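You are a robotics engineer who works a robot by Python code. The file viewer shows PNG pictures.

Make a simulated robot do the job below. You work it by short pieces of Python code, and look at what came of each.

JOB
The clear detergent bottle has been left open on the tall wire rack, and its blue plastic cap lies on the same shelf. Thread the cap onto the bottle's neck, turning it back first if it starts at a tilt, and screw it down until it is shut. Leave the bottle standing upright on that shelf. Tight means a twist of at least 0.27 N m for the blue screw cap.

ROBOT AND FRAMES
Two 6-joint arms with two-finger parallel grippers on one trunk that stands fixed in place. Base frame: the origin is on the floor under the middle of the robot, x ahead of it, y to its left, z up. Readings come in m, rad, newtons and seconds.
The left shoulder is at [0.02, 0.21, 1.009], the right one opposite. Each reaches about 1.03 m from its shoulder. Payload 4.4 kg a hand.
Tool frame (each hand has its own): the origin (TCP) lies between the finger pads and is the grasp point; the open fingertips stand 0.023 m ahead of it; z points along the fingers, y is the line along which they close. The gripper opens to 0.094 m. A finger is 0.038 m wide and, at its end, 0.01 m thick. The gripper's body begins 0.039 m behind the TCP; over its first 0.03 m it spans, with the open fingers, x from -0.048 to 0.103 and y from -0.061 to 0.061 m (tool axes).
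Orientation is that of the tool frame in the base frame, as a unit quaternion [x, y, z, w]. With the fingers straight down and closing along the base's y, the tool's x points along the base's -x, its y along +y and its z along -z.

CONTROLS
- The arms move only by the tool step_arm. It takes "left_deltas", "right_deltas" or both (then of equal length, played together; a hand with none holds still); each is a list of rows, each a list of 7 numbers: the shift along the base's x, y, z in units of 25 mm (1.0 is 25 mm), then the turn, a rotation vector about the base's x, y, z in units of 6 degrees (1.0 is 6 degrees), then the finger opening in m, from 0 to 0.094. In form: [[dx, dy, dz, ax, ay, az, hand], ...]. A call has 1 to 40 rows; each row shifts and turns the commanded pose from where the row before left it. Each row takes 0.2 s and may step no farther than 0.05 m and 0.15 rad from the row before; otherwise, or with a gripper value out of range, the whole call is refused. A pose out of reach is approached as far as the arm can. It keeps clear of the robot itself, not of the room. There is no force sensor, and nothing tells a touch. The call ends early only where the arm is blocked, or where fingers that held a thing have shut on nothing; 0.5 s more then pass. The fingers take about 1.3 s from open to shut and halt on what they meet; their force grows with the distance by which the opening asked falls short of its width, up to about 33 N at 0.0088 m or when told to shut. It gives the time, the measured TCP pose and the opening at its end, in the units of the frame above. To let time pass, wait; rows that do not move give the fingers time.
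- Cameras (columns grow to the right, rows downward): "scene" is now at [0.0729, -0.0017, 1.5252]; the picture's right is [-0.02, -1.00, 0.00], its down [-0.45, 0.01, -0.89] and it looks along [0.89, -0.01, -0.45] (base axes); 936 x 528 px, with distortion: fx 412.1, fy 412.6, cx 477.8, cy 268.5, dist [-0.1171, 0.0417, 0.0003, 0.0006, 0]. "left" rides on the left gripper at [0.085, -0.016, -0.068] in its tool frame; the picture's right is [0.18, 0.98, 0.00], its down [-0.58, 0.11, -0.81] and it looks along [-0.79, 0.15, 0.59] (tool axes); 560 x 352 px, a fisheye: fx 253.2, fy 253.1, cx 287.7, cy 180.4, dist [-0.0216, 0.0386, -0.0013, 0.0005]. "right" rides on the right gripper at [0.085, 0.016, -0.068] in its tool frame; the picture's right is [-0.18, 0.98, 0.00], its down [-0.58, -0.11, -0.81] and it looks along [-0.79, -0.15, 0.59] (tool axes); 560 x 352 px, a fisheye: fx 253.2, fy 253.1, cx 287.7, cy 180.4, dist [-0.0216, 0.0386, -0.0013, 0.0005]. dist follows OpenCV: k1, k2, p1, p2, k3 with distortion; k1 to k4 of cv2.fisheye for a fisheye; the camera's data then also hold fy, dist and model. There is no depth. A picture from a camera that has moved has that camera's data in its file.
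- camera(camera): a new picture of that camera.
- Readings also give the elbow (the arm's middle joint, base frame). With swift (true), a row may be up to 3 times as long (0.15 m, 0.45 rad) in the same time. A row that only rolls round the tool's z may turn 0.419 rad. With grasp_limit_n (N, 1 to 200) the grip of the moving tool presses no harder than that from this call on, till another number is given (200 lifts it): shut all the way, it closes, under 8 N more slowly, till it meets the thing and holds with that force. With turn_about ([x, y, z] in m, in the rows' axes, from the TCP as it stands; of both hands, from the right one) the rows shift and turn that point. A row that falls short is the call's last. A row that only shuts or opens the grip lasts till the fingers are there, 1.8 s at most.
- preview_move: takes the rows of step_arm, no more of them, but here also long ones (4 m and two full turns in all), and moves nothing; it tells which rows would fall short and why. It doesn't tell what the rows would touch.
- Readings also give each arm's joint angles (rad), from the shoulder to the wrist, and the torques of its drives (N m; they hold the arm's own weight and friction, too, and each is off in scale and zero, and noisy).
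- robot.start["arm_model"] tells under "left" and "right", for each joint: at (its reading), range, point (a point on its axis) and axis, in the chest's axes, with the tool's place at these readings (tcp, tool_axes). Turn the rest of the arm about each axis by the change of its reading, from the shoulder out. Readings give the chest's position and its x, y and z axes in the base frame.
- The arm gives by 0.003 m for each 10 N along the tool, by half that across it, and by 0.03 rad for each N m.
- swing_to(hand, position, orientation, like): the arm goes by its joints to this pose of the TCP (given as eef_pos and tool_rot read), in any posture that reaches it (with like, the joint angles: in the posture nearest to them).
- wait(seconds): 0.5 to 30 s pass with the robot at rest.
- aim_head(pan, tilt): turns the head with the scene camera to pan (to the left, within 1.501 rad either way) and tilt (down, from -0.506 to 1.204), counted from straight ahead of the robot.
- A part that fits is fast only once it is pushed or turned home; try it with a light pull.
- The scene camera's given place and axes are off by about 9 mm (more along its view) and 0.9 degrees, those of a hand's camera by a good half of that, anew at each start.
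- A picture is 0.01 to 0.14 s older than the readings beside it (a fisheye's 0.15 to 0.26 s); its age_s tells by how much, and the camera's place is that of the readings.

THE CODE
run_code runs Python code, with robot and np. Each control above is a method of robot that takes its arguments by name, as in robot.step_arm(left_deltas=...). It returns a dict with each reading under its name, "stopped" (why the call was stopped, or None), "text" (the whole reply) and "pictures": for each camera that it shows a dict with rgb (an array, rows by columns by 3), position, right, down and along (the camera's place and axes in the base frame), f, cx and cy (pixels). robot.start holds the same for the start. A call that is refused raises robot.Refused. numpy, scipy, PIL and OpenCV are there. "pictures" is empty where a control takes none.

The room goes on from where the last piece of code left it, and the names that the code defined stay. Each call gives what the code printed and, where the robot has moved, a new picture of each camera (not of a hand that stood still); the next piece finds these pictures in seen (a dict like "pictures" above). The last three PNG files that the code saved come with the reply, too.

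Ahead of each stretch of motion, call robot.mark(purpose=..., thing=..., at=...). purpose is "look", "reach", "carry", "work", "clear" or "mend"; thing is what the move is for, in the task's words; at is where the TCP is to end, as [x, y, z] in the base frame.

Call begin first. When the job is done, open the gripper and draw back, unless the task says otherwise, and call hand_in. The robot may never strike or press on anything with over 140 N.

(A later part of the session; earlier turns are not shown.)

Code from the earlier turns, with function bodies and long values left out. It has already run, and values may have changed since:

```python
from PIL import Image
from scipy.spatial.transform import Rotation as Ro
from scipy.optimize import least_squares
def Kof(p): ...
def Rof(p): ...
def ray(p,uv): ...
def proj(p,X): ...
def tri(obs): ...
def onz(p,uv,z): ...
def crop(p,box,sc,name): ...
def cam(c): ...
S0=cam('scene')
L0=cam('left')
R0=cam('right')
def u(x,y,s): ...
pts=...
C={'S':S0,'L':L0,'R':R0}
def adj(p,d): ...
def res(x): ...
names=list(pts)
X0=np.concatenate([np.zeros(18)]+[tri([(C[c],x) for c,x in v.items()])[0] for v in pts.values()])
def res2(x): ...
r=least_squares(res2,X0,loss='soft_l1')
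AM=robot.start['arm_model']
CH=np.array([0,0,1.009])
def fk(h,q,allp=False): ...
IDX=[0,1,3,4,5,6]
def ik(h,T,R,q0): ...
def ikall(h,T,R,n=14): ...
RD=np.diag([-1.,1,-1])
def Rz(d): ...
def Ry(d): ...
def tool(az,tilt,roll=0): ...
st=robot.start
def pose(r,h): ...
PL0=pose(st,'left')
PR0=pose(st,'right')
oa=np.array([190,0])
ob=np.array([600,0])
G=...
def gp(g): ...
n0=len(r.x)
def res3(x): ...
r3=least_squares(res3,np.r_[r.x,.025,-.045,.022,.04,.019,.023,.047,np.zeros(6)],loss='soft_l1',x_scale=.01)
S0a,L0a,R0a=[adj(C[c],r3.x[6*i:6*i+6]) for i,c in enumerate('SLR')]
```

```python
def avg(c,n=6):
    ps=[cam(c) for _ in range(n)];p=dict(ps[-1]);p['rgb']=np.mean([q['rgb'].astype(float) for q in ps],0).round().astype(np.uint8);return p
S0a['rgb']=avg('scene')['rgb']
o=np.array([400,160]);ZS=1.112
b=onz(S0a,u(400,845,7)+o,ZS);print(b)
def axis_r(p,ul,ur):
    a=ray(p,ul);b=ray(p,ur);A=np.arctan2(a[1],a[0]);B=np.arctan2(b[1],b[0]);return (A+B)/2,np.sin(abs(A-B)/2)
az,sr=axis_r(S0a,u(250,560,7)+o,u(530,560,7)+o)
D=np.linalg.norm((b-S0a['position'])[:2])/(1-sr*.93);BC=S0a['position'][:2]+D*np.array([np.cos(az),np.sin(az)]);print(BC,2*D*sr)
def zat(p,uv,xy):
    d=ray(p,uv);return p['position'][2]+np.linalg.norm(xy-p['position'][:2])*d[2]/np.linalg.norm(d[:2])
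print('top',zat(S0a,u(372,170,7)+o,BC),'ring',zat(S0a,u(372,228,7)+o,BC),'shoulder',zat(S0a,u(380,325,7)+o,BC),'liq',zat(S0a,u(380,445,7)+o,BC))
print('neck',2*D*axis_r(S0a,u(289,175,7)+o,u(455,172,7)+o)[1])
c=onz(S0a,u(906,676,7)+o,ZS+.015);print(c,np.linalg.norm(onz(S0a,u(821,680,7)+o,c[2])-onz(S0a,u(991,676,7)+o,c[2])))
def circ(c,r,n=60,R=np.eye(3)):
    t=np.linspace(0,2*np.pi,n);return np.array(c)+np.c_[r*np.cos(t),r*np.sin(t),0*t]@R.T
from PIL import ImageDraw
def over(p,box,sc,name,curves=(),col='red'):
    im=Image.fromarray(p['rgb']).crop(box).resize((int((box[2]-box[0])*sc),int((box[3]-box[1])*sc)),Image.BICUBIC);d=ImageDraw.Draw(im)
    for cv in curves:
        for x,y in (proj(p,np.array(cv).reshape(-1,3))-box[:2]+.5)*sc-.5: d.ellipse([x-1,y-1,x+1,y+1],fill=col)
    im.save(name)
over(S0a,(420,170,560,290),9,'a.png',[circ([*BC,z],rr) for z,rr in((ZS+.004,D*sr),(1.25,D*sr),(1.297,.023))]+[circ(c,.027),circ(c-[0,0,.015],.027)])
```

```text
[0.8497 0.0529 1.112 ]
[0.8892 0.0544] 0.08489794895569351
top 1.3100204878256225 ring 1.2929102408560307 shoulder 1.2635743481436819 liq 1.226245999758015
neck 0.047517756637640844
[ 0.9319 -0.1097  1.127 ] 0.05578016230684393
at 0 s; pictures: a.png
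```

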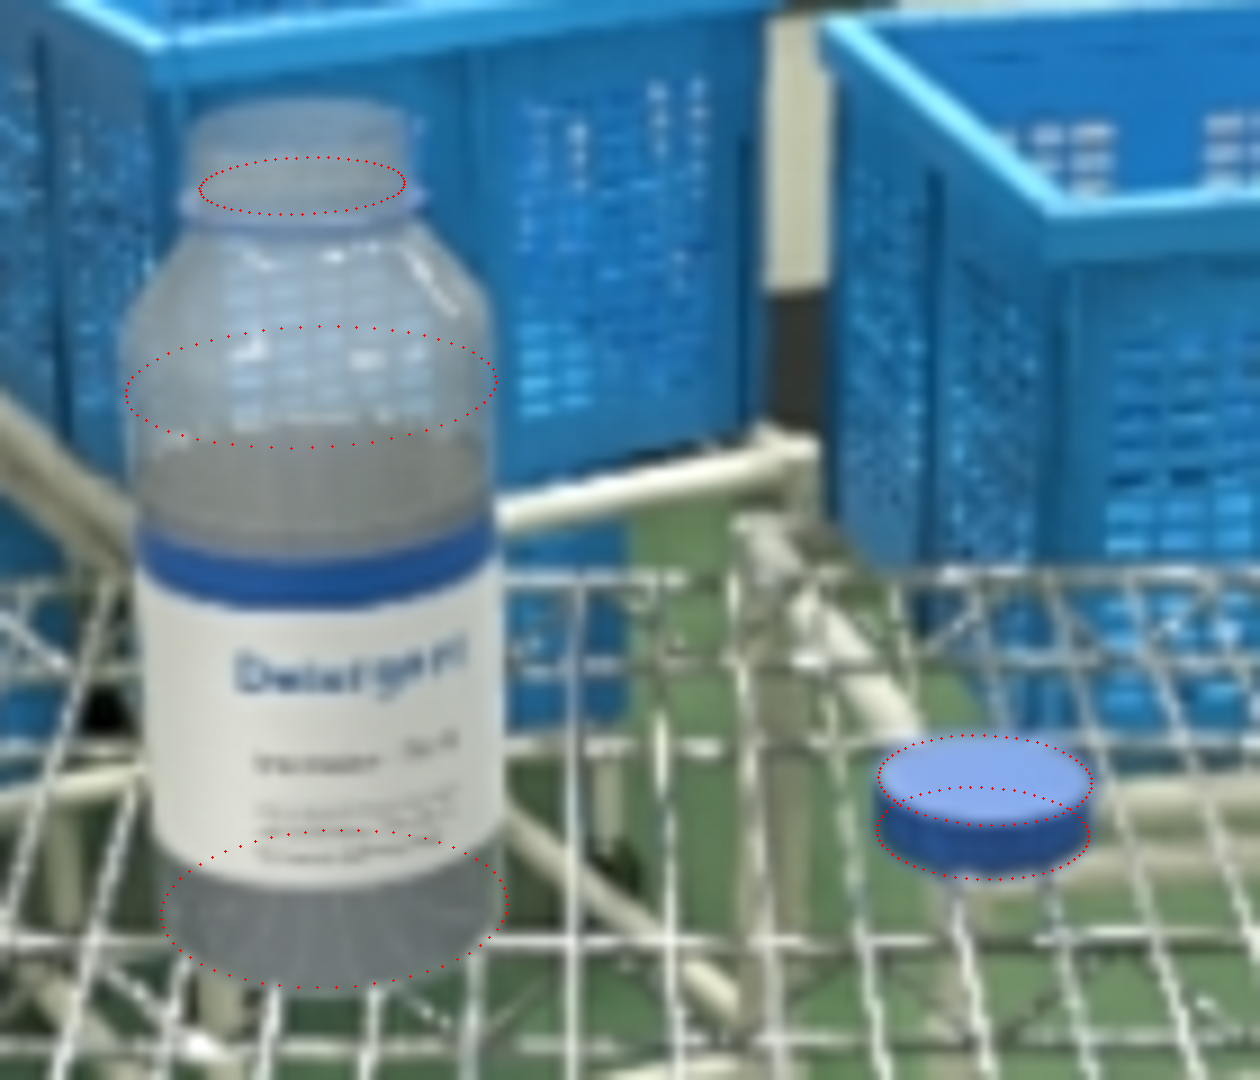

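```python
qL=np.array([-0.3241,0.807,0,1.2859,-0.0135,-0.4046,2.823]);qR=np.array([-0.2766,0.9801,0,0.8717,-0.6334,0.6504,-2.7286])
for az in(-10,-20,-30,-45,-60,-75):
    for T in([.88,.056,1.19],[.78,.08,1.19],[.65,.04,1.21],[.5,0,1.21],[.5,-.05,1.1]):
        q,e=ik('left',np.array(T),tool(az,90,180),qL);print(az,T,q.round(2),round(e,4),'elbow',fk('left',q,1)[2][3].round(2))
for az,t in((0,40),(6,38),(6,42),(6,45),(15,42),(25,45),(-10,45)):
    R=tool(az,t,180);T=np.array([.932,-.11,1.114])-R@[-.0175,0,.023]
    q,e=ik('right',T,R,qR);print(az,t,T,q.round(2),round(e,4),'elbow',fk('right',q,1)[2][3].round(2))
```

```text
-10 [0.88, 0.056, 1.19] [-0.34  0.82  0.    1.23  0.42 -0.45  2.42] 0.0 elbow [0.37 0.19 1.32]
-10 [0.78, 0.08, 1.19] [-0.37  0.62  0.    1.64  0.34 -0.65  2.53] 0.0 elbow [0.3  0.23 1.38]
-10 [0.65, 0.04, 1.21] [-0.54  0.44  0.    1.95  0.52 -0.82  2.45] 0.0 elbow [0.22 0.24 1.43]
-10 [0.5, 0, 1.21] [-0.79  0.3   0.    2.23  0.75 -1.03  2.39] 0.0 elbow [0.14 0.24 1.46]
-10 [0.5, -0.05, 1.1] [-0.82  0.59  0.    2.28  0.68 -1.3   2.63] 0.0 elbow [0.22 0.13 1.43]
-20 [0.88, 0.056, 1.19] [-0.31  0.81  0.    1.31 -0.04 -0.43  2.85] 0.0 elbow [0.37 0.2  1.32]
-20 [0.78, 0.08, 1.19] [-0.33  0.6   0.    1.7  -0.   -0.61  2.81] 0.0 elbow [0.3  0.24 1.38]
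-20 [0.65, 0.04, 1.21] [-0.49  0.41  0.    2.    0.24 -0.74  2.65] 0.0 elbow [0.22 0.25 1.43]
-20 [0.5, 0, 1.21] [-0.75  0.26  0.    2.29  0.53 -0.92  2.52] 0.0 elbow [0.14 0.26 1.46]
-20 [0.5, -0.05, 1.1] [-0.77  0.56  0.    2.35  0.47 -1.24  2.71] 0.0 elbow [0.22 0.15 1.43]
-30 [0.88, 0.056, 1.19] [-0.3   0.8   0.    1.35 -0.26 -0.44  3.  ] 0.0205 elbow [0.37 0.21 1.32]
-30 [0.78, 0.08, 1.19] [-0.29  0.6   0.    1.73 -0.28 -0.61  3.  ] 0.0112 elbow [0.3  0.25 1.38]
-30 [0.65, 0.04, 1.21] [-0.44  0.4   0.    2.05 -0.09 -0.7   2.89] 0.0 elbow [0.22 0.26 1.43]
-30 [0.5, 0, 1.21] [-0.69  0.23  0.    2.33  0.26 -0.84  2.69] 0.0 elbow [0.13 0.27 1.46]
-30 [0.5, -0.05, 1.1] [-0.71  0.53  0.    2.4   0.23 -1.19  2.79] 0.0 elbow [0.22 0.17 1.43]
-45 [0.88, 0.056, 1.19] [-0.29  0.79  0.    1.4  -0.37 -0.48  3.  ] 0.0673 elbow [0.37 0.22 1.33]
-45 [0.78, 0.08, 1.19] [-0.27  0.6   0.    1.77 -0.43 -0.65  3.  ] 0.0549 elbow [0.31 0.26 1.38]
-45 [0.65, 0.04, 1.21] [-0.39  0.4   0.    2.08 -0.36 -0.72  3.  ] 0.0304 elbow [0.22 0.27 1.43]
-45 [0.5, 0, 1.21] [-0.58  0.21  0.    2.39 -0.23 -0.8   3.  ] 0.0017 elbow [0.14 0.29 1.46]
-45 [0.5, -0.05, 1.1] [-0.6   0.49  0.    2.45 -0.17 -1.13  2.92] 0.0 elbow [0.23 0.21 1.43]
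-60 [0.88, 0.056, 1.19] [-0.27  0.79  0.    1.46 -0.53 -0.58  3.  ] 0.1127 elbow [0.37 0.22 1.32]
-60 [0.78, 0.08, 1.19] [-0.24  0.61  0.    1.81 -0.62 -0.76  3.  ] 0.0969 elbow [0.31 0.27 1.37]
-60 [0.65, 0.04, 1.21] [-0.35  0.42  0.    2.12 -0.57 -0.82  3.  ] 0.071 elbow [0.23 0.28 1.42]
-60 [0.5, 0, 1.21] [-0.53  0.23  0.    2.42 -0.44 -0.86  3.  ] 0.0411 elbow [0.15 0.29 1.45]
-60 [0.5, -0.05, 1.1] [-0.48  0.49  0.    2.46 -0.54 -1.12  3.  ] 0.0128 elbow [0.25 0.23 1.42]
-75 [0.88, 0.056, 1.19] [-0.23  0.79  0.    1.52 -0.75 -0.73  3.  ] 0.1554 elbow [0.37 0.24 1.32]
-75 [0.78, 0.08, 1.19] [-0.18  0.63  0.    1.84 -0.87 -0.91  3.  ] 0.1357 elbow [0.32 0.28 1.36]
-75 [0.65, 0.04, 1.21] [-0.27  0.45  0.    2.14 -0.84 -0.98  3.  ] 0.1081 elbow [0.25 0.29 1.41]
-75 [0.5, 0, 1.21] [-0.43  0.28  0.    2.45 -0.75 -1.03  3.  ] 0.0765 elbow [0.17 0.29 1.44]
-75 [0.5, -0.05, 1.1] [-0.38  0.52  0.    2.45 -0.86 -1.18  3.  ] 0.0387 elbow [0.27 0.25 1.4 ]
0 40 [ 0.9306 -0.11    1.1429] [-0.3   1.14  0.    0.47 -0.57  0.97 -2.78] 0.0 elbow [ 0.44 -0.14  1.2 ]
6 38 [ 0.9316 -0.11    1.1429] [-0.29  1.21  0.    0.28 -0.44  1.08 -2.98] 0.0031 elbow [ 0.45 -0.13  1.17]
6 42 [ 0.9296 -0.1102  1.1428] [-0.29  1.08  0.    0.6  -0.52  0.85 -2.87] 0.0 elbow [ 0.43 -0.16  1.22]
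6 45 [ 0.9281 -0.1104  1.1426] [-0.29  1.02  0.    0.74 -0.58  0.72 -2.79] 0.0 elbow [ 0.42 -0.17  1.25]
15 42 [ 0.9297 -0.1106  1.1428] [-0.28  1.04  0.    0.68 -0.44  0.78 -3.  ] 0.0115 elbow [ 0.43 -0.17  1.24]
25 45 [ 0.9285 -0.1116  1.1426] [-0.27  0.95  0.    0.9  -0.5   0.56 -3.  ] 0.0361 elbow [ 0.41 -0.19  1.27]
-10 45 [ 0.9282 -0.1093  1.1426] [-0.31  1.06  0.    0.75 -0.86  0.82 -2.36] 0.0 elbow [ 0.43 -0.15  1.24]
at 0 s; pictures: none, as the robot has not moved
```

```python
CMD={'left':PL0,'right':PR0};last=st
def Q(h): return np.array(last[h+'_joint angles'])
def rows_of(h,poses,w,start=None):
    T,R=start or CMD[h];out=[]
    ws=np.broadcast_to(w,len(poses))
    for (t,r),wi in zip(poses,ws):
        out.append([*((t-T)/.025),*(np.degrees(Ro.from_matrix(r@R.T).as_rotvec())/6),float(wi)]);T,R=t,r
    return [[float(a) for a in x] for x in out]
HP=np.array([[x,y,z] for x in(-.048,.048) for y in(-.065,.065) for z in(-.039,-.23)]+[[x,y,.023] for x in(-.019,.019) for y in(-.06,.06)]+[[.125,y,z] for y in(-.04,.04) for z in(-.05,-.11)])
def clear(T,R):
    P=T+HP@R.T;o=[]
    for z0,z1 in((1.07,1.113),(1.505,1.555)):
        o.append(np.hypot(np.maximum(.635-P[:,0],0),np.maximum(np.maximum(z0-P[:,2],P[:,2]-z1),0)).min())
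    return np.array(o)
def bez(P,s):
    P=[np.array(p,float) for p in P]
    while len(P)>1: P=[a+(b-a)*s for a,b in zip(P,P[1:])]
    return P[0]
def resample(fs,dmax=.035,amax=.135,ease=True):
    ss=np.linspace(0,1,301);c=np.zeros(300)
    for f in fs:
        ps=[f(s) for s in ss]
        c=np.maximum(c,[max(np.linalg.norm(b[0]-a[0])/dmax,Ro.from_matrix(b[1]@a[1].T).magnitude()/amax) for a,b in zip(ps,ps[1:])])
    L=np.r_[0,np.cumsum(c+1e-9)];n=max(int(np.ceil(L[-1]+2)),4)
    v=np.ones(n);v[[0,-1]]=.33;v[[1,-2]]=.67
    return np.interp(np.cumsum(v)/v.sum()*L[-1],L,ss)
RLg=tool(-17,90,180);TLg=np.array([*BC,ZS+.08])-RLg[:,2]*.009
RRg=tool(-3,42,180);TRg=np.array([.932,-.11,1.114])-RRg@[-.0175,0,.023]
TLp=TLg-RLg[:,2]*.10+[0,0,.015];TRp=TRg+[-.055,0,.07]
qLp,e1=ik('left',TLp,RLg,qL);qRp,e2=ik('right',TRp,RRg,qR)
qLm,e3=ik('left',np.array([.55,.17,1.24]),tool(-10,90,180),qL);qRm,e4=ik('right',np.array([.58,-.17,1.22]),tool(-10,42,180),qR)
print(qLp,qRp,qLm,qRm,e1,e2,e3,e4)
qLm[4:]=.35*Q('left')[4:]+.65*qLm[4:];qRm[4:]=.35*Q('right')[4:]+.65*qRm[4:]
q0L,q0R=Q('left'),Q('right')
fL=lambda s:fk('left',bez([q0L,qLm,qLp],s));fR=lambda s:fk('right',bez([q0R,qRm,qRp],s))
ss=resample([fL,fR]);pl=[fL(s) for s in ss];pr=[fR(s) for s in ss]
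for a,b in zip(pl,pr):
    A=a[0]+HP@a[1].T;B=b[0]+HP@b[1].T
    print(a[0].round(3),clear(*a).round(3),b[0].round(3),clear(*b).round(3),round(A[:,1].min()-B[:,1].max(),3))
print(robot.preview_move(left_deltas=rows_of('left',pl,.094),right_deltas=rows_of('right',pr,.094))['text'])
```

```text
[-0.3383  0.5931  0.      1.6461  0.1082 -0.5705  2.7206] [-0.3523  0.8727  0.      0.9063 -0.7275  0.8521 -2.5246] [-0.4212  0.0937  0.      2.2483  0.3828 -0.747   2.525 ] [-0.4254  0.1741  0.      2.0844 -1.2168  0.6988 -1.7624] 4.59946430311716e-14 3.152406027025135e-11 1.180126936711075e-13 2.263194491217742e-14
[0.426 0.152 1.421] [0.343 0.165] [ 0.416 -0.181  1.465] [0.384 0.169] 0.198
[0.436 0.143 1.403] [0.322 0.158] [ 0.427 -0.182  1.45 ] [0.366 0.154] 0.179
[0.449 0.129 1.376] [0.292 0.151] [ 0.444 -0.184  1.429] [0.338 0.135] 0.153
[0.462 0.117 1.352] [0.266 0.136] [ 0.459 -0.186  1.41 ] [0.313 0.121] 0.132
[0.473 0.106 1.33 ] [0.242 0.124] [ 0.474 -0.188  1.391] [0.29  0.112] 0.108
[0.484 0.097 1.311] [0.222 0.117] [ 0.489 -0.189  1.375] [0.269 0.109] 0.087
[0.495 0.089 1.293] [0.203 0.112] [ 0.503 -0.19   1.359] [0.25  0.096] 0.071
[0.506 0.083 1.277] [0.185 0.11 ] [ 0.517 -0.191  1.344] [0.231 0.08 ] 0.059
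[0.517 0.077 1.263] [0.168 0.11 ] [ 0.532 -0.19   1.331] [0.215 0.067] 0.052
[0.529 0.073 1.251] [0.154 0.116] [ 0.547 -0.189  1.318] [0.2   0.058] 0.049
[0.541 0.069 1.24 ] [0.141 0.126] [ 0.562 -0.188  1.306] [0.187 0.051] 0.05
[0.554 0.067 1.231] [0.126 0.139] [ 0.579 -0.186  1.295] [0.173 0.044] 0.056
[0.567 0.066 1.223] [0.111 0.154] [ 0.595 -0.183  1.285] [0.156 0.038] 0.065
[0.581 0.065 1.216] [0.096 0.158] [ 0.613 -0.179  1.275] [0.139 0.03 ] 0.056
[0.595 0.066 1.21 ] [0.08  0.161] [ 0.632 -0.175  1.267] [0.123 0.012] 0.045
[0.611 0.067 1.206] [0.064 0.157] [ 0.652 -0.171  1.258] [0.107 0.005] 0.037
[0.627 0.068 1.202] [0.048 0.152] [ 0.673 -0.165  1.251] [0.095 0.014] 0.033
[0.644 0.07  1.2  ] [0.037 0.148] [ 0.695 -0.16   1.244] [0.088 0.023] 0.032
[0.662 0.073 1.198] [0.035 0.147] [ 0.718 -0.154  1.237] [0.083 0.031] 0.035
[0.681 0.075 1.198] [0.039 0.148] [ 0.743 -0.147  1.232] [0.078 0.04 ] 0.04
[0.7   0.078 1.198] [0.033 0.15 ] [ 0.768 -0.14   1.227] [0.074 0.048] 0.043
[0.721 0.081 1.199] [0.034 0.154] [ 0.795 -0.133  1.222] [0.071 0.057] 0.044
[0.742 0.083 1.201] [0.037 0.159] [ 0.821 -0.125  1.218] [0.07  0.067] 0.047
[0.763 0.085 1.204] [0.041 0.166] [ 0.848 -0.117  1.215] [0.069 0.077] 0.051
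[0.778 0.086 1.206] [0.044 0.17 ] [ 0.866 -0.112  1.214] [0.07  0.085] 0.055
[0.785 0.086 1.207] [0.046 0.173] [ 0.875 -0.11   1.213] [0.07  0.089] 0.057
every row is in reach
at 0 s; pictures: scene
```

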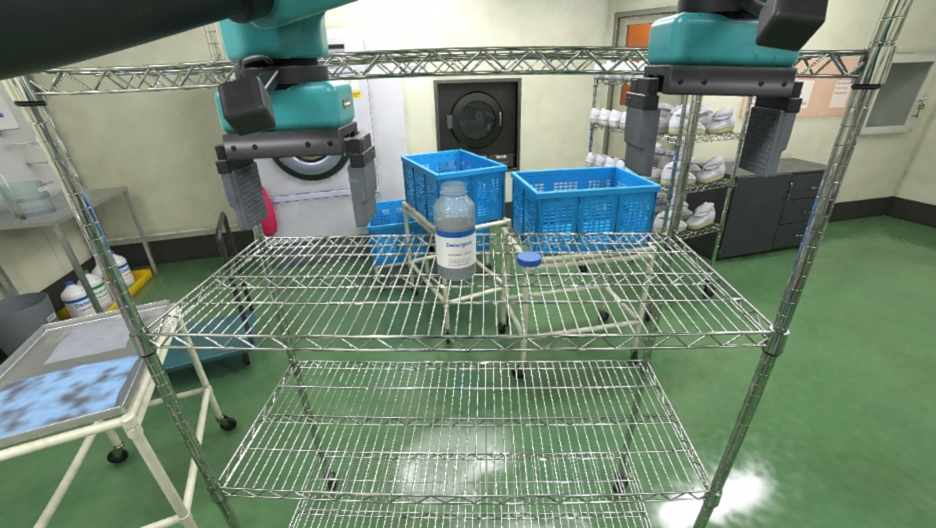

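```python
def bump(f,d,a=1,b=1):
    m=(a/(a+b))**a*(b/(a+b))**b
    def g(s):
        T,R=f(s);return T+np.array(d)*s**a*(1-s)**b/m,R
    return g
gL=bump(fL,[0,.07,.025]);gR=bump(fR,[-.03,-.025,-.065])
ss=resample([gL,gR]);pl=[gL(s) for s in ss];pr=[gR(s) for s in ss]
qa,qb=q0L,q0R
for a,b in zip(pl,pr):
    A=a[0]+HP@a[1].T;B=b[0]+HP@b[1].T
    qa,e1=ik('left',*a,qa);qb,e2=ik('right',*b,qb)
    print(a[0].round(3),clear(*a).round(3),b[0].round(3),clear(*b).round(3),round(A[:,1].min()-B[:,1].max(),3),qa[3:].round(2),qb[3:].round(2))
print(robot.preview_move(left_deltas=rows_of('left',pl,.094),right_deltas=rows_of('right',pr,.094))['text'])
```

```text
[0.426 0.156 1.422] [0.344 0.165] [ 0.415 -0.182  1.461] [0.382 0.17 ] 0.203 [ 1.38 -0.27  1.82  0.69] [ 1.27 -0.3   1.96  0.58]
[0.436 0.154 1.407] [0.325 0.156] [ 0.423 -0.186  1.44 ] [0.359 0.16 ] 0.194 [ 1.42 -0.24  1.74  0.74] [ 1.35 -0.33  1.89  0.5 ]
[0.449 0.15  1.384] [0.298 0.147] [ 0.435 -0.192  1.409] [0.326 0.15 ] 0.182 [ 1.48 -0.21  1.62  0.82] [ 1.45 -0.38  1.8   0.37]
[0.462 0.148 1.363] [0.274 0.139] [ 0.446 -0.197  1.381] [0.295 0.145] 0.173 [ 1.53 -0.18  1.5   0.91] [ 1.54 -0.42  1.71  0.25]
[0.473 0.145 1.344] [0.253 0.126] [ 0.458 -0.202  1.356] [0.266 0.133] 0.16 [ 1.58 -0.14  1.39  0.98] [ 1.62 -0.47  1.63  0.13]
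[0.484 0.143 1.327] [0.233 0.117] [ 0.469 -0.206  1.332] [0.239 0.118] 0.149 [ 1.62 -0.11  1.28  1.06] [ 1.68 -0.51  1.56  0.02]
[0.495 0.141 1.311] [0.215 0.112] [ 0.481 -0.209  1.311] [0.213 0.108] 0.141 [ 1.66 -0.08  1.17  1.14] [ 1.73 -0.54  1.49 -0.1 ]
[0.506 0.139 1.298] [0.199 0.11 ] [ 0.493 -0.211  1.292] [0.19 0.1 ] 0.136 [ 1.7  -0.04  1.07  1.21] [ 1.77 -0.58  1.42 -0.21]
[0.518 0.138 1.285] [0.183 0.108] [ 0.506 -0.212  1.274] [0.168 0.093] 0.134 [ 1.73 -0.01  0.98  1.29] [ 1.8  -0.62  1.36 -0.33]
[0.529 0.137 1.274] [0.168 0.11 ] [ 0.52  -0.212  1.258] [0.147 0.087] 0.136 [1.75 0.02 0.88 1.36] [ 1.82 -0.65  1.3  -0.44]
[0.541 0.136 1.264] [0.154 0.116] [ 0.534 -0.212  1.244] [0.129 0.086] 0.141 [1.77 0.06 0.79 1.43] [ 1.83 -0.68  1.24 -0.55]
[0.554 0.136 1.255] [0.139 0.126] [ 0.549 -0.21   1.231] [0.113 0.088] 0.149 [1.79 0.09 0.69 1.49] [ 1.84 -0.71  1.19 -0.67]
[0.567 0.136 1.247] [0.124 0.138] [ 0.566 -0.208  1.22 ] [0.099 0.087] 0.16 [1.8  0.13 0.6  1.56] [ 1.84 -0.74  1.14 -0.78]
[0.581 0.135 1.241] [0.109 0.147] [ 0.584 -0.204  1.21 ] [0.089 0.079] 0.15 [1.81 0.17 0.51 1.62] [ 1.82 -0.77  1.1  -0.9 ]
[0.596 0.135 1.235] [0.094 0.145] [ 0.603 -0.2    1.202] [0.079 0.073] 0.138 [1.82 0.22 0.42 1.67] [ 1.8  -0.79  1.05 -1.02]
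[0.611 0.134 1.229] [0.079 0.137] [ 0.624 -0.195  1.196] [0.072 0.072] 0.128 [1.81 0.28 0.34 1.71] [ 1.77 -0.81  1.01 -1.14]
[0.628 0.133 1.225] [0.066 0.131] [ 0.646 -0.188  1.19 ] [0.051 0.074] 0.121 [1.8  0.36 0.26 1.72] [ 1.73 -0.82  0.98 -1.27]
[0.645 0.131 1.221] [0.057 0.128] [ 0.67  -0.181  1.187] [0.034 0.079] 0.115 [1.77 0.49 0.19 1.69] [ 1.68 -0.83  0.94 -1.41]
[0.663 0.129 1.218] [0.056 0.127] [ 0.695 -0.173  1.185] [0.031 0.083] 0.111 [1.72 0.72 0.14 1.54] [ 1.62 -0.84  0.91 -1.54]
[0.682 0.125 1.216] [0.056 0.13 ] [ 0.722 -0.164  1.185] [0.032 0.086] 0.108 [1.66 1.13 0.13 1.22] [ 1.55 -0.84  0.89 -1.69]
[0.701 0.121 1.213] [0.048 0.135] [ 0.751 -0.155  1.187] [0.035 0.088] 0.1 [1.62 1.71 0.17 0.7 ] [ 1.46 -0.83  0.87 -1.84]
[0.722 0.115 1.212] [0.046 0.143] [ 0.781 -0.144  1.191] [0.04  0.089] 0.09 [1.64 2.23 0.25 0.25] [ 1.36 -0.82  0.85 -2.  ]
[0.743 0.107 1.21 ] [0.045 0.151] [ 0.813 -0.133  1.196] [0.048 0.089] 0.079 [1.65 2.53 0.36 0.03] [ 1.23 -0.8   0.84 -2.16]
[0.764 0.097 1.209] [0.045 0.161] [ 0.844 -0.122  1.204] [0.058 0.089] 0.068 [ 1.63  2.71  0.46 -0.05] [ 1.09 -0.77  0.84 -2.34]
[0.778 0.09  1.208] [0.046 0.169] [ 0.865 -0.114  1.21 ] [0.066 0.089] 0.061 [ 1.61  2.79  0.52 -0.07] [ 0.97 -0.74  0.85 -2.46]
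[0.785 0.086 1.207] [0.046 0.173] [ 0.875 -0.11   1.213] [0.07  0.089] 0.057 [ 1.6   2.82  0.55 -0.08] [ 0.91 -0.73  0.85 -2.52]
every row is in reach
at 0 s; pictures: scene
```

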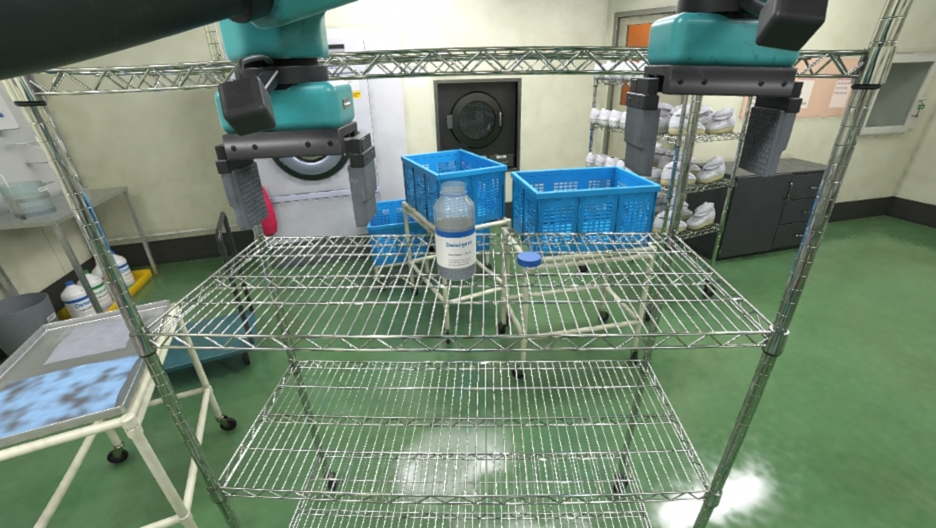

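```python
qLm2,e=ik('left',np.array([.58,.30,1.28]),tool(-10,90,180),qL);qLm2[4:]=qLm[4:]
gL=lambda s:fk('left',bez([q0L,qLm2,qLp],s))
gR=bump(fR,[-.035,-.025,-.055])
ss=resample([gL,gR]);pl=[gL(s) for s in ss];pr=[gR(s) for s in ss]
for a,b,s_ in zip(pl,pr,ss):
    A=a[0]+HP@a[1].T;B=b[0]+HP@b[1].T
    print(a[0].round(3),clear(*a).round(3),b[0].round(3),clear(*b).round(3),round(A[:,1].min()-B[:,1].max(),3),bez([q0L,qLm2,qLp],s_).round(2))
ext=[(TLg,RLg),(np.array([.5,0,1.21]),tool(-17,90,180))]
print(robot.preview_move(left_deltas=rows_of('left',pl+ext,.094),right_deltas=rows_of('right',pr+[(TRg,RRg)]*2,.094))['text'])
```

```text
[0.426 0.156 1.422] [0.343 0.164] [ 0.414 -0.182  1.463] [0.384 0.171] 0.203 [-0.7   0.14  0.    1.38 -0.27  1.82  0.69]
[0.437 0.154 1.407] [0.324 0.154] [ 0.421 -0.186  1.445] [0.364 0.162] 0.195 [-0.67  0.13  0.    1.42 -0.25  1.74  0.75]
[0.452 0.152 1.385] [0.298 0.143] [ 0.43  -0.191  1.419] [0.337 0.152] 0.185 [-0.63  0.12  0.    1.47 -0.22  1.62  0.83]
[0.466 0.151 1.365] [0.274 0.136] [ 0.44  -0.195  1.396] [0.311 0.146] 0.177 [-0.59  0.12  0.    1.52 -0.19  1.51  0.92]
[0.48  0.15  1.347] [0.252 0.122] [ 0.449 -0.2    1.373] [0.286 0.145] 0.163 [-0.56  0.12  0.    1.56 -0.16  1.39  1.  ]
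[0.493 0.149 1.33 ] [0.231 0.112] [ 0.459 -0.203  1.352] [0.262 0.131] 0.152 [-0.53  0.12  0.    1.61 -0.14  1.29  1.08]
[0.506 0.148 1.314] [0.211 0.107] [ 0.469 -0.207  1.333] [0.239 0.119] 0.144 [-0.5   0.12  0.    1.64 -0.11  1.18  1.16]
[0.518 0.148 1.3  ] [0.193 0.104] [ 0.48  -0.209  1.315] [0.217 0.11 ] 0.139 [-0.47  0.12  0.    1.68 -0.09  1.07  1.25]
[0.531 0.148 1.286] [0.175 0.102] [ 0.491 -0.211  1.298] [0.196 0.103] 0.138 [-0.44  0.12  0.    1.71 -0.07  0.97  1.33]
[0.544 0.149 1.274] [0.158 0.104] [ 0.502 -0.212  1.282] [0.176 0.097] 0.14 [-0.42  0.13  0.    1.74 -0.05  0.87  1.41]
[0.557 0.15  1.264] [0.142 0.11 ] [ 0.515 -0.212  1.267] [0.157 0.091] 0.145 [-0.39  0.14  0.    1.76 -0.03  0.77  1.49]
[0.57  0.152 1.254] [0.125 0.12 ] [ 0.529 -0.212  1.253] [0.14  0.087] 0.153 [-0.37  0.15  0.    1.79 -0.01  0.66  1.57]
[0.583 0.154 1.245] [0.109 0.134] [ 0.544 -0.21   1.241] [0.123 0.088] 0.165 [-0.35  0.16  0.    1.81  0.01  0.56  1.65]
[0.597 0.156 1.237] [0.093 0.142] [ 0.561 -0.208  1.23 ] [0.11  0.088] 0.169 [-0.34  0.18  0.    1.82  0.02  0.46  1.73]
[0.611 0.157 1.23 ] [0.078 0.142] [ 0.579 -0.204  1.22 ] [0.099 0.077] 0.161 [-0.32  0.2   0.    1.83  0.04  0.37  1.81]
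[0.626 0.159 1.224] [0.064 0.137] [ 0.598 -0.2    1.212] [0.089 0.069] 0.152 [-0.31  0.22  0.    1.84  0.05  0.27  1.9 ]
[0.64  0.16  1.219] [0.052 0.133] [ 0.619 -0.195  1.205] [0.081 0.065] 0.146 [-0.3   0.24  0.    1.84  0.07  0.18  1.98]
[0.655 0.16  1.215] [0.047 0.132] [ 0.641 -0.188  1.2  ] [0.061 0.066] 0.141 [-0.29  0.27  0.    1.84  0.08  0.09  2.06]
[0.671 0.159 1.212] [0.046 0.133] [ 0.665 -0.181  1.196] [0.043 0.071] 0.137 [-0.29  0.3   0.    1.84  0.09 -0.    2.14]
[0.687 0.156 1.209] [0.047 0.135] [ 0.691 -0.173  1.193] [0.039 0.075] 0.134 [-0.28  0.33  0.    1.83  0.1  -0.09  2.23]
[0.703 0.151 1.208] [0.041 0.139] [ 0.719 -0.164  1.192] [0.039 0.079] 0.131 [-0.28  0.36  0.    1.81  0.1  -0.18  2.31]
[0.719 0.145 1.206] [0.04  0.144] [ 0.749 -0.155  1.193] [0.041 0.082] 0.124 [-0.29  0.4   0.    1.79  0.11 -0.26  2.39]
[0.736 0.135 1.206] [0.04 0.15] [ 0.78  -0.144  1.195] [0.045 0.084] 0.11 [-0.3   0.45  0.    1.76  0.11 -0.35  2.48]
[0.753 0.122 1.206] [0.041 0.157] [ 0.811 -0.133  1.2  ] [0.051 0.086] 0.095 [-0.31  0.49  0.    1.73  0.11 -0.43  2.56]
[0.769 0.106 1.206] [0.043 0.164] [ 0.843 -0.121  1.205] [0.06  0.088] 0.077 [-0.32  0.54  0.    1.69  0.11 -0.5   2.64]
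[0.78  0.093 1.207] [0.045 0.17 ] [ 0.864 -0.114  1.21 ] [0.066 0.089] 0.064 [-0.33  0.58  0.    1.66  0.11 -0.55  2.69]
[0.785 0.086 1.207] [0.046 0.173] [ 0.875 -0.11   1.213] [0.07  0.089] 0.057 [-0.34  0.59  0.    1.65  0.11 -0.57  2.72]
left hand would fall short: row 29 (row 29: the arm would meet the other arm; short by 0.288 m and 0.0 rad; another posture of the arm reaches the last pose)
at 0 s; pictures: scene
```

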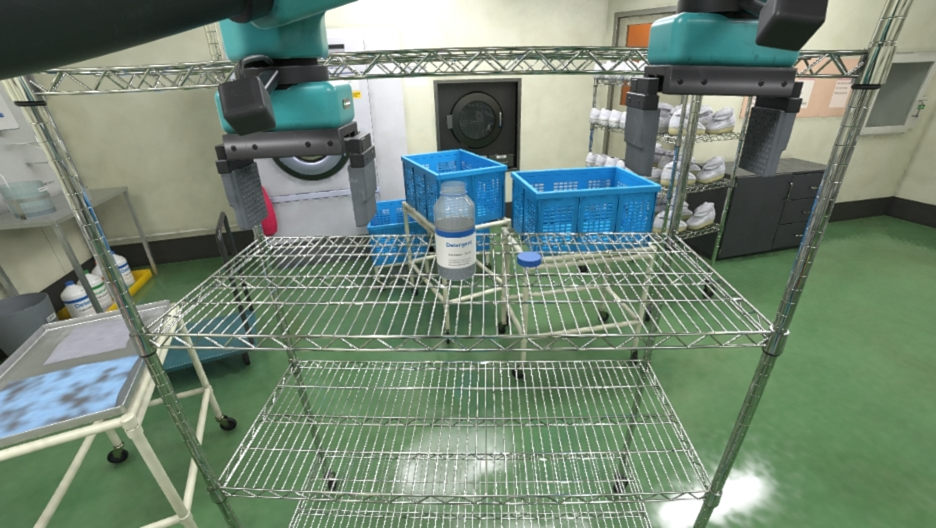

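```python
def test(N,hg,azL=-30,azR=40):
    N=np.array(N);RLw=tool(azL,90,180);TLw=N-[0,0,.198-hg]-RLw[:,2]*.009
    def capR(az,t,dz=0):
        R=tool(az,t,180);return (N+[0,0,-.008+dz]-R@[-.0175 if t>0 else 0,0,.023],R)
    Rr=[(TRg,RRg),(np.array([.62,-.22,1.27]),tool(20,42,180)),capR(azR,42,.04),capR(azR,42),capR(azR-40,42),capR(azR-40,0)]+[capR(azR-40-a,0) for a in(90,180)]
    Ll=[(TLg,RLg)]+[(TLw,RLw)]*(len(Rr)-1)
    q=qR
    for T,R in Rr:
        q,e=ik('right',T,R,q);print(q.round(2),round(e,4))
    print(robot.preview_move(left_deltas=rows_of('left',pl+Ll,.094),right_deltas=rows_of('right',pr+Rr,.07))['text'])
test([.52,-.02,1.28],.08)
test([.52,-.02,1.28],.07)
```

```text
[-0.3   1.09  0.    0.62 -0.67  0.88 -2.63] 0.0
[-0.31  0.17  0.    1.77 -0.45  0.59 -3.  ] 0.0028
[-0.72  0.15  0.    1.76 -0.36  0.74 -3.  ] 0.0035
[-0.69  0.15  0.    1.86 -0.37  0.64 -3.  ] 0.001
[-0.78  0.2   0.    1.95 -0.99  0.89 -1.88] 0.0
[-0.71  0.42  0.    1.43 -0.26  1.53 -2.39] 0.0
[-0.71  0.42  0.    1.43 -0.26  1.53 -0.82] 0.0
[-0.71  0.42  0.    1.43 -0.26  1.53  0.75] 0.0
every row is in reach
[-0.3   1.09  0.    0.62 -0.67  0.88 -2.63] 0.0
[-0.31  0.17  0.    1.77 -0.45  0.59 -3.  ] 0.0028
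[-0.72  0.15  0.    1.76 -0.36  0.74 -3.  ] 0.0035
[-0.69  0.15  0.    1.86 -0.37  0.64 -3.  ] 0.001
[-0.78  0.2   0.    1.95 -0.99  0.89 -1.88] 0.0
[-0.71  0.42  0.    1.43 -0.26  1.53 -2.39] 0.0
[-0.71  0.42  0.    1.43 -0.26  1.53 -0.82] 0.0
[-0.71  0.42  0.    1.43 -0.26  1.53  0.75] 0.0
every row is in reach
at 0 s; pictures: scene
```

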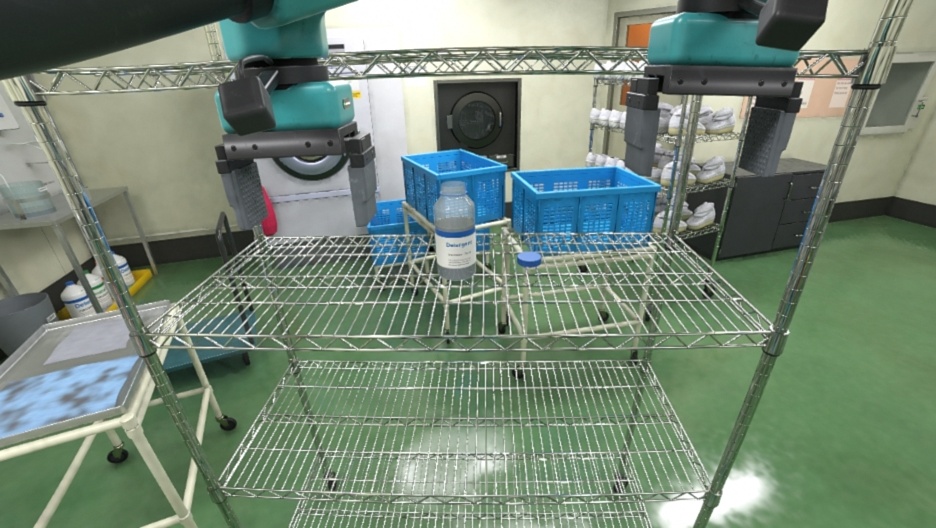

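```python
LOG=[]
def go(L=None,R=None,wl=None,wr=None,**kw):
    global last
    a={}
    if L is not None: a['left_deltas']=rows_of('left',L,wl)
    if R is not None: a['right_deltas']=rows_of('right',R,wr)
    r=robot.step_arm(**a,**kw);last=r;LOG.append({k:v for k,v in r.items() if k!='pictures'})
    if L is not None: CMD['left']=L[-1]
    if R is not None: CMD['right']=R[-1]
    print('t',r['time'],'stopped',r['stopped'])
    if r['stopped'] or 'short' in r['text']: print(r['text'])
    for h in('left','right'):
        T,Rm=pose(r,h)
        print(h,T,'err mm',((T-CMD[h][0])*1000).round(1),'deg',np.degrees(Ro.from_matrix(Rm@CMD[h][1].T).as_rotvec()).round(2),'w',r[h+'_width'],'\n   q',r[h+'_joint angles'],'tau',r[h+'_joint torques'])
    return r
robot.mark(purpose='reach',thing='clear detergent bottle and its blue cap',at=[float(x) for x in TLg])
r_=go(pl,pr,.094,np.linspace(.094,.08,len(pr)))
P1={h:pose(last,h) for h in('left','right')}
S1=avg('scene');L1=avg('left');R1=avg('right')
crop(L1,(0,0,560,352),3,'a.png');crop(R1,(0,0,560,352),3,'b.png');crop(S1,(330,130,660,380),5,'c.png')
```

```text
t 5.9 stopped None
left [0.7844 0.0853 1.2079] err mm [-0.5 -1.   0.9] deg [ 0.07 -0.09 -0.15] w 0.094 
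   q [-0.34, 0.592, 0.0, 1.648, 0.106, -0.571, 2.721] tau [-10.07, -24.46, 0.07, -10.6, -1.43, -0.97, -0.06]
right [ 0.8755 -0.1106  1.2113] err mm [ 0.9 -0.7 -1.5] deg [-0.29  0.17 -0.06] w 0.0788 
   q [-0.351, 0.874, 0.0, 0.906, -0.733, 0.855, -2.524] tau [-16.41, -26.58, 0.4, -10.49, -1.57, -0.56, -0.02]
at 6 s; pictures: scene, right, left, a.png, b.png, c.png
```

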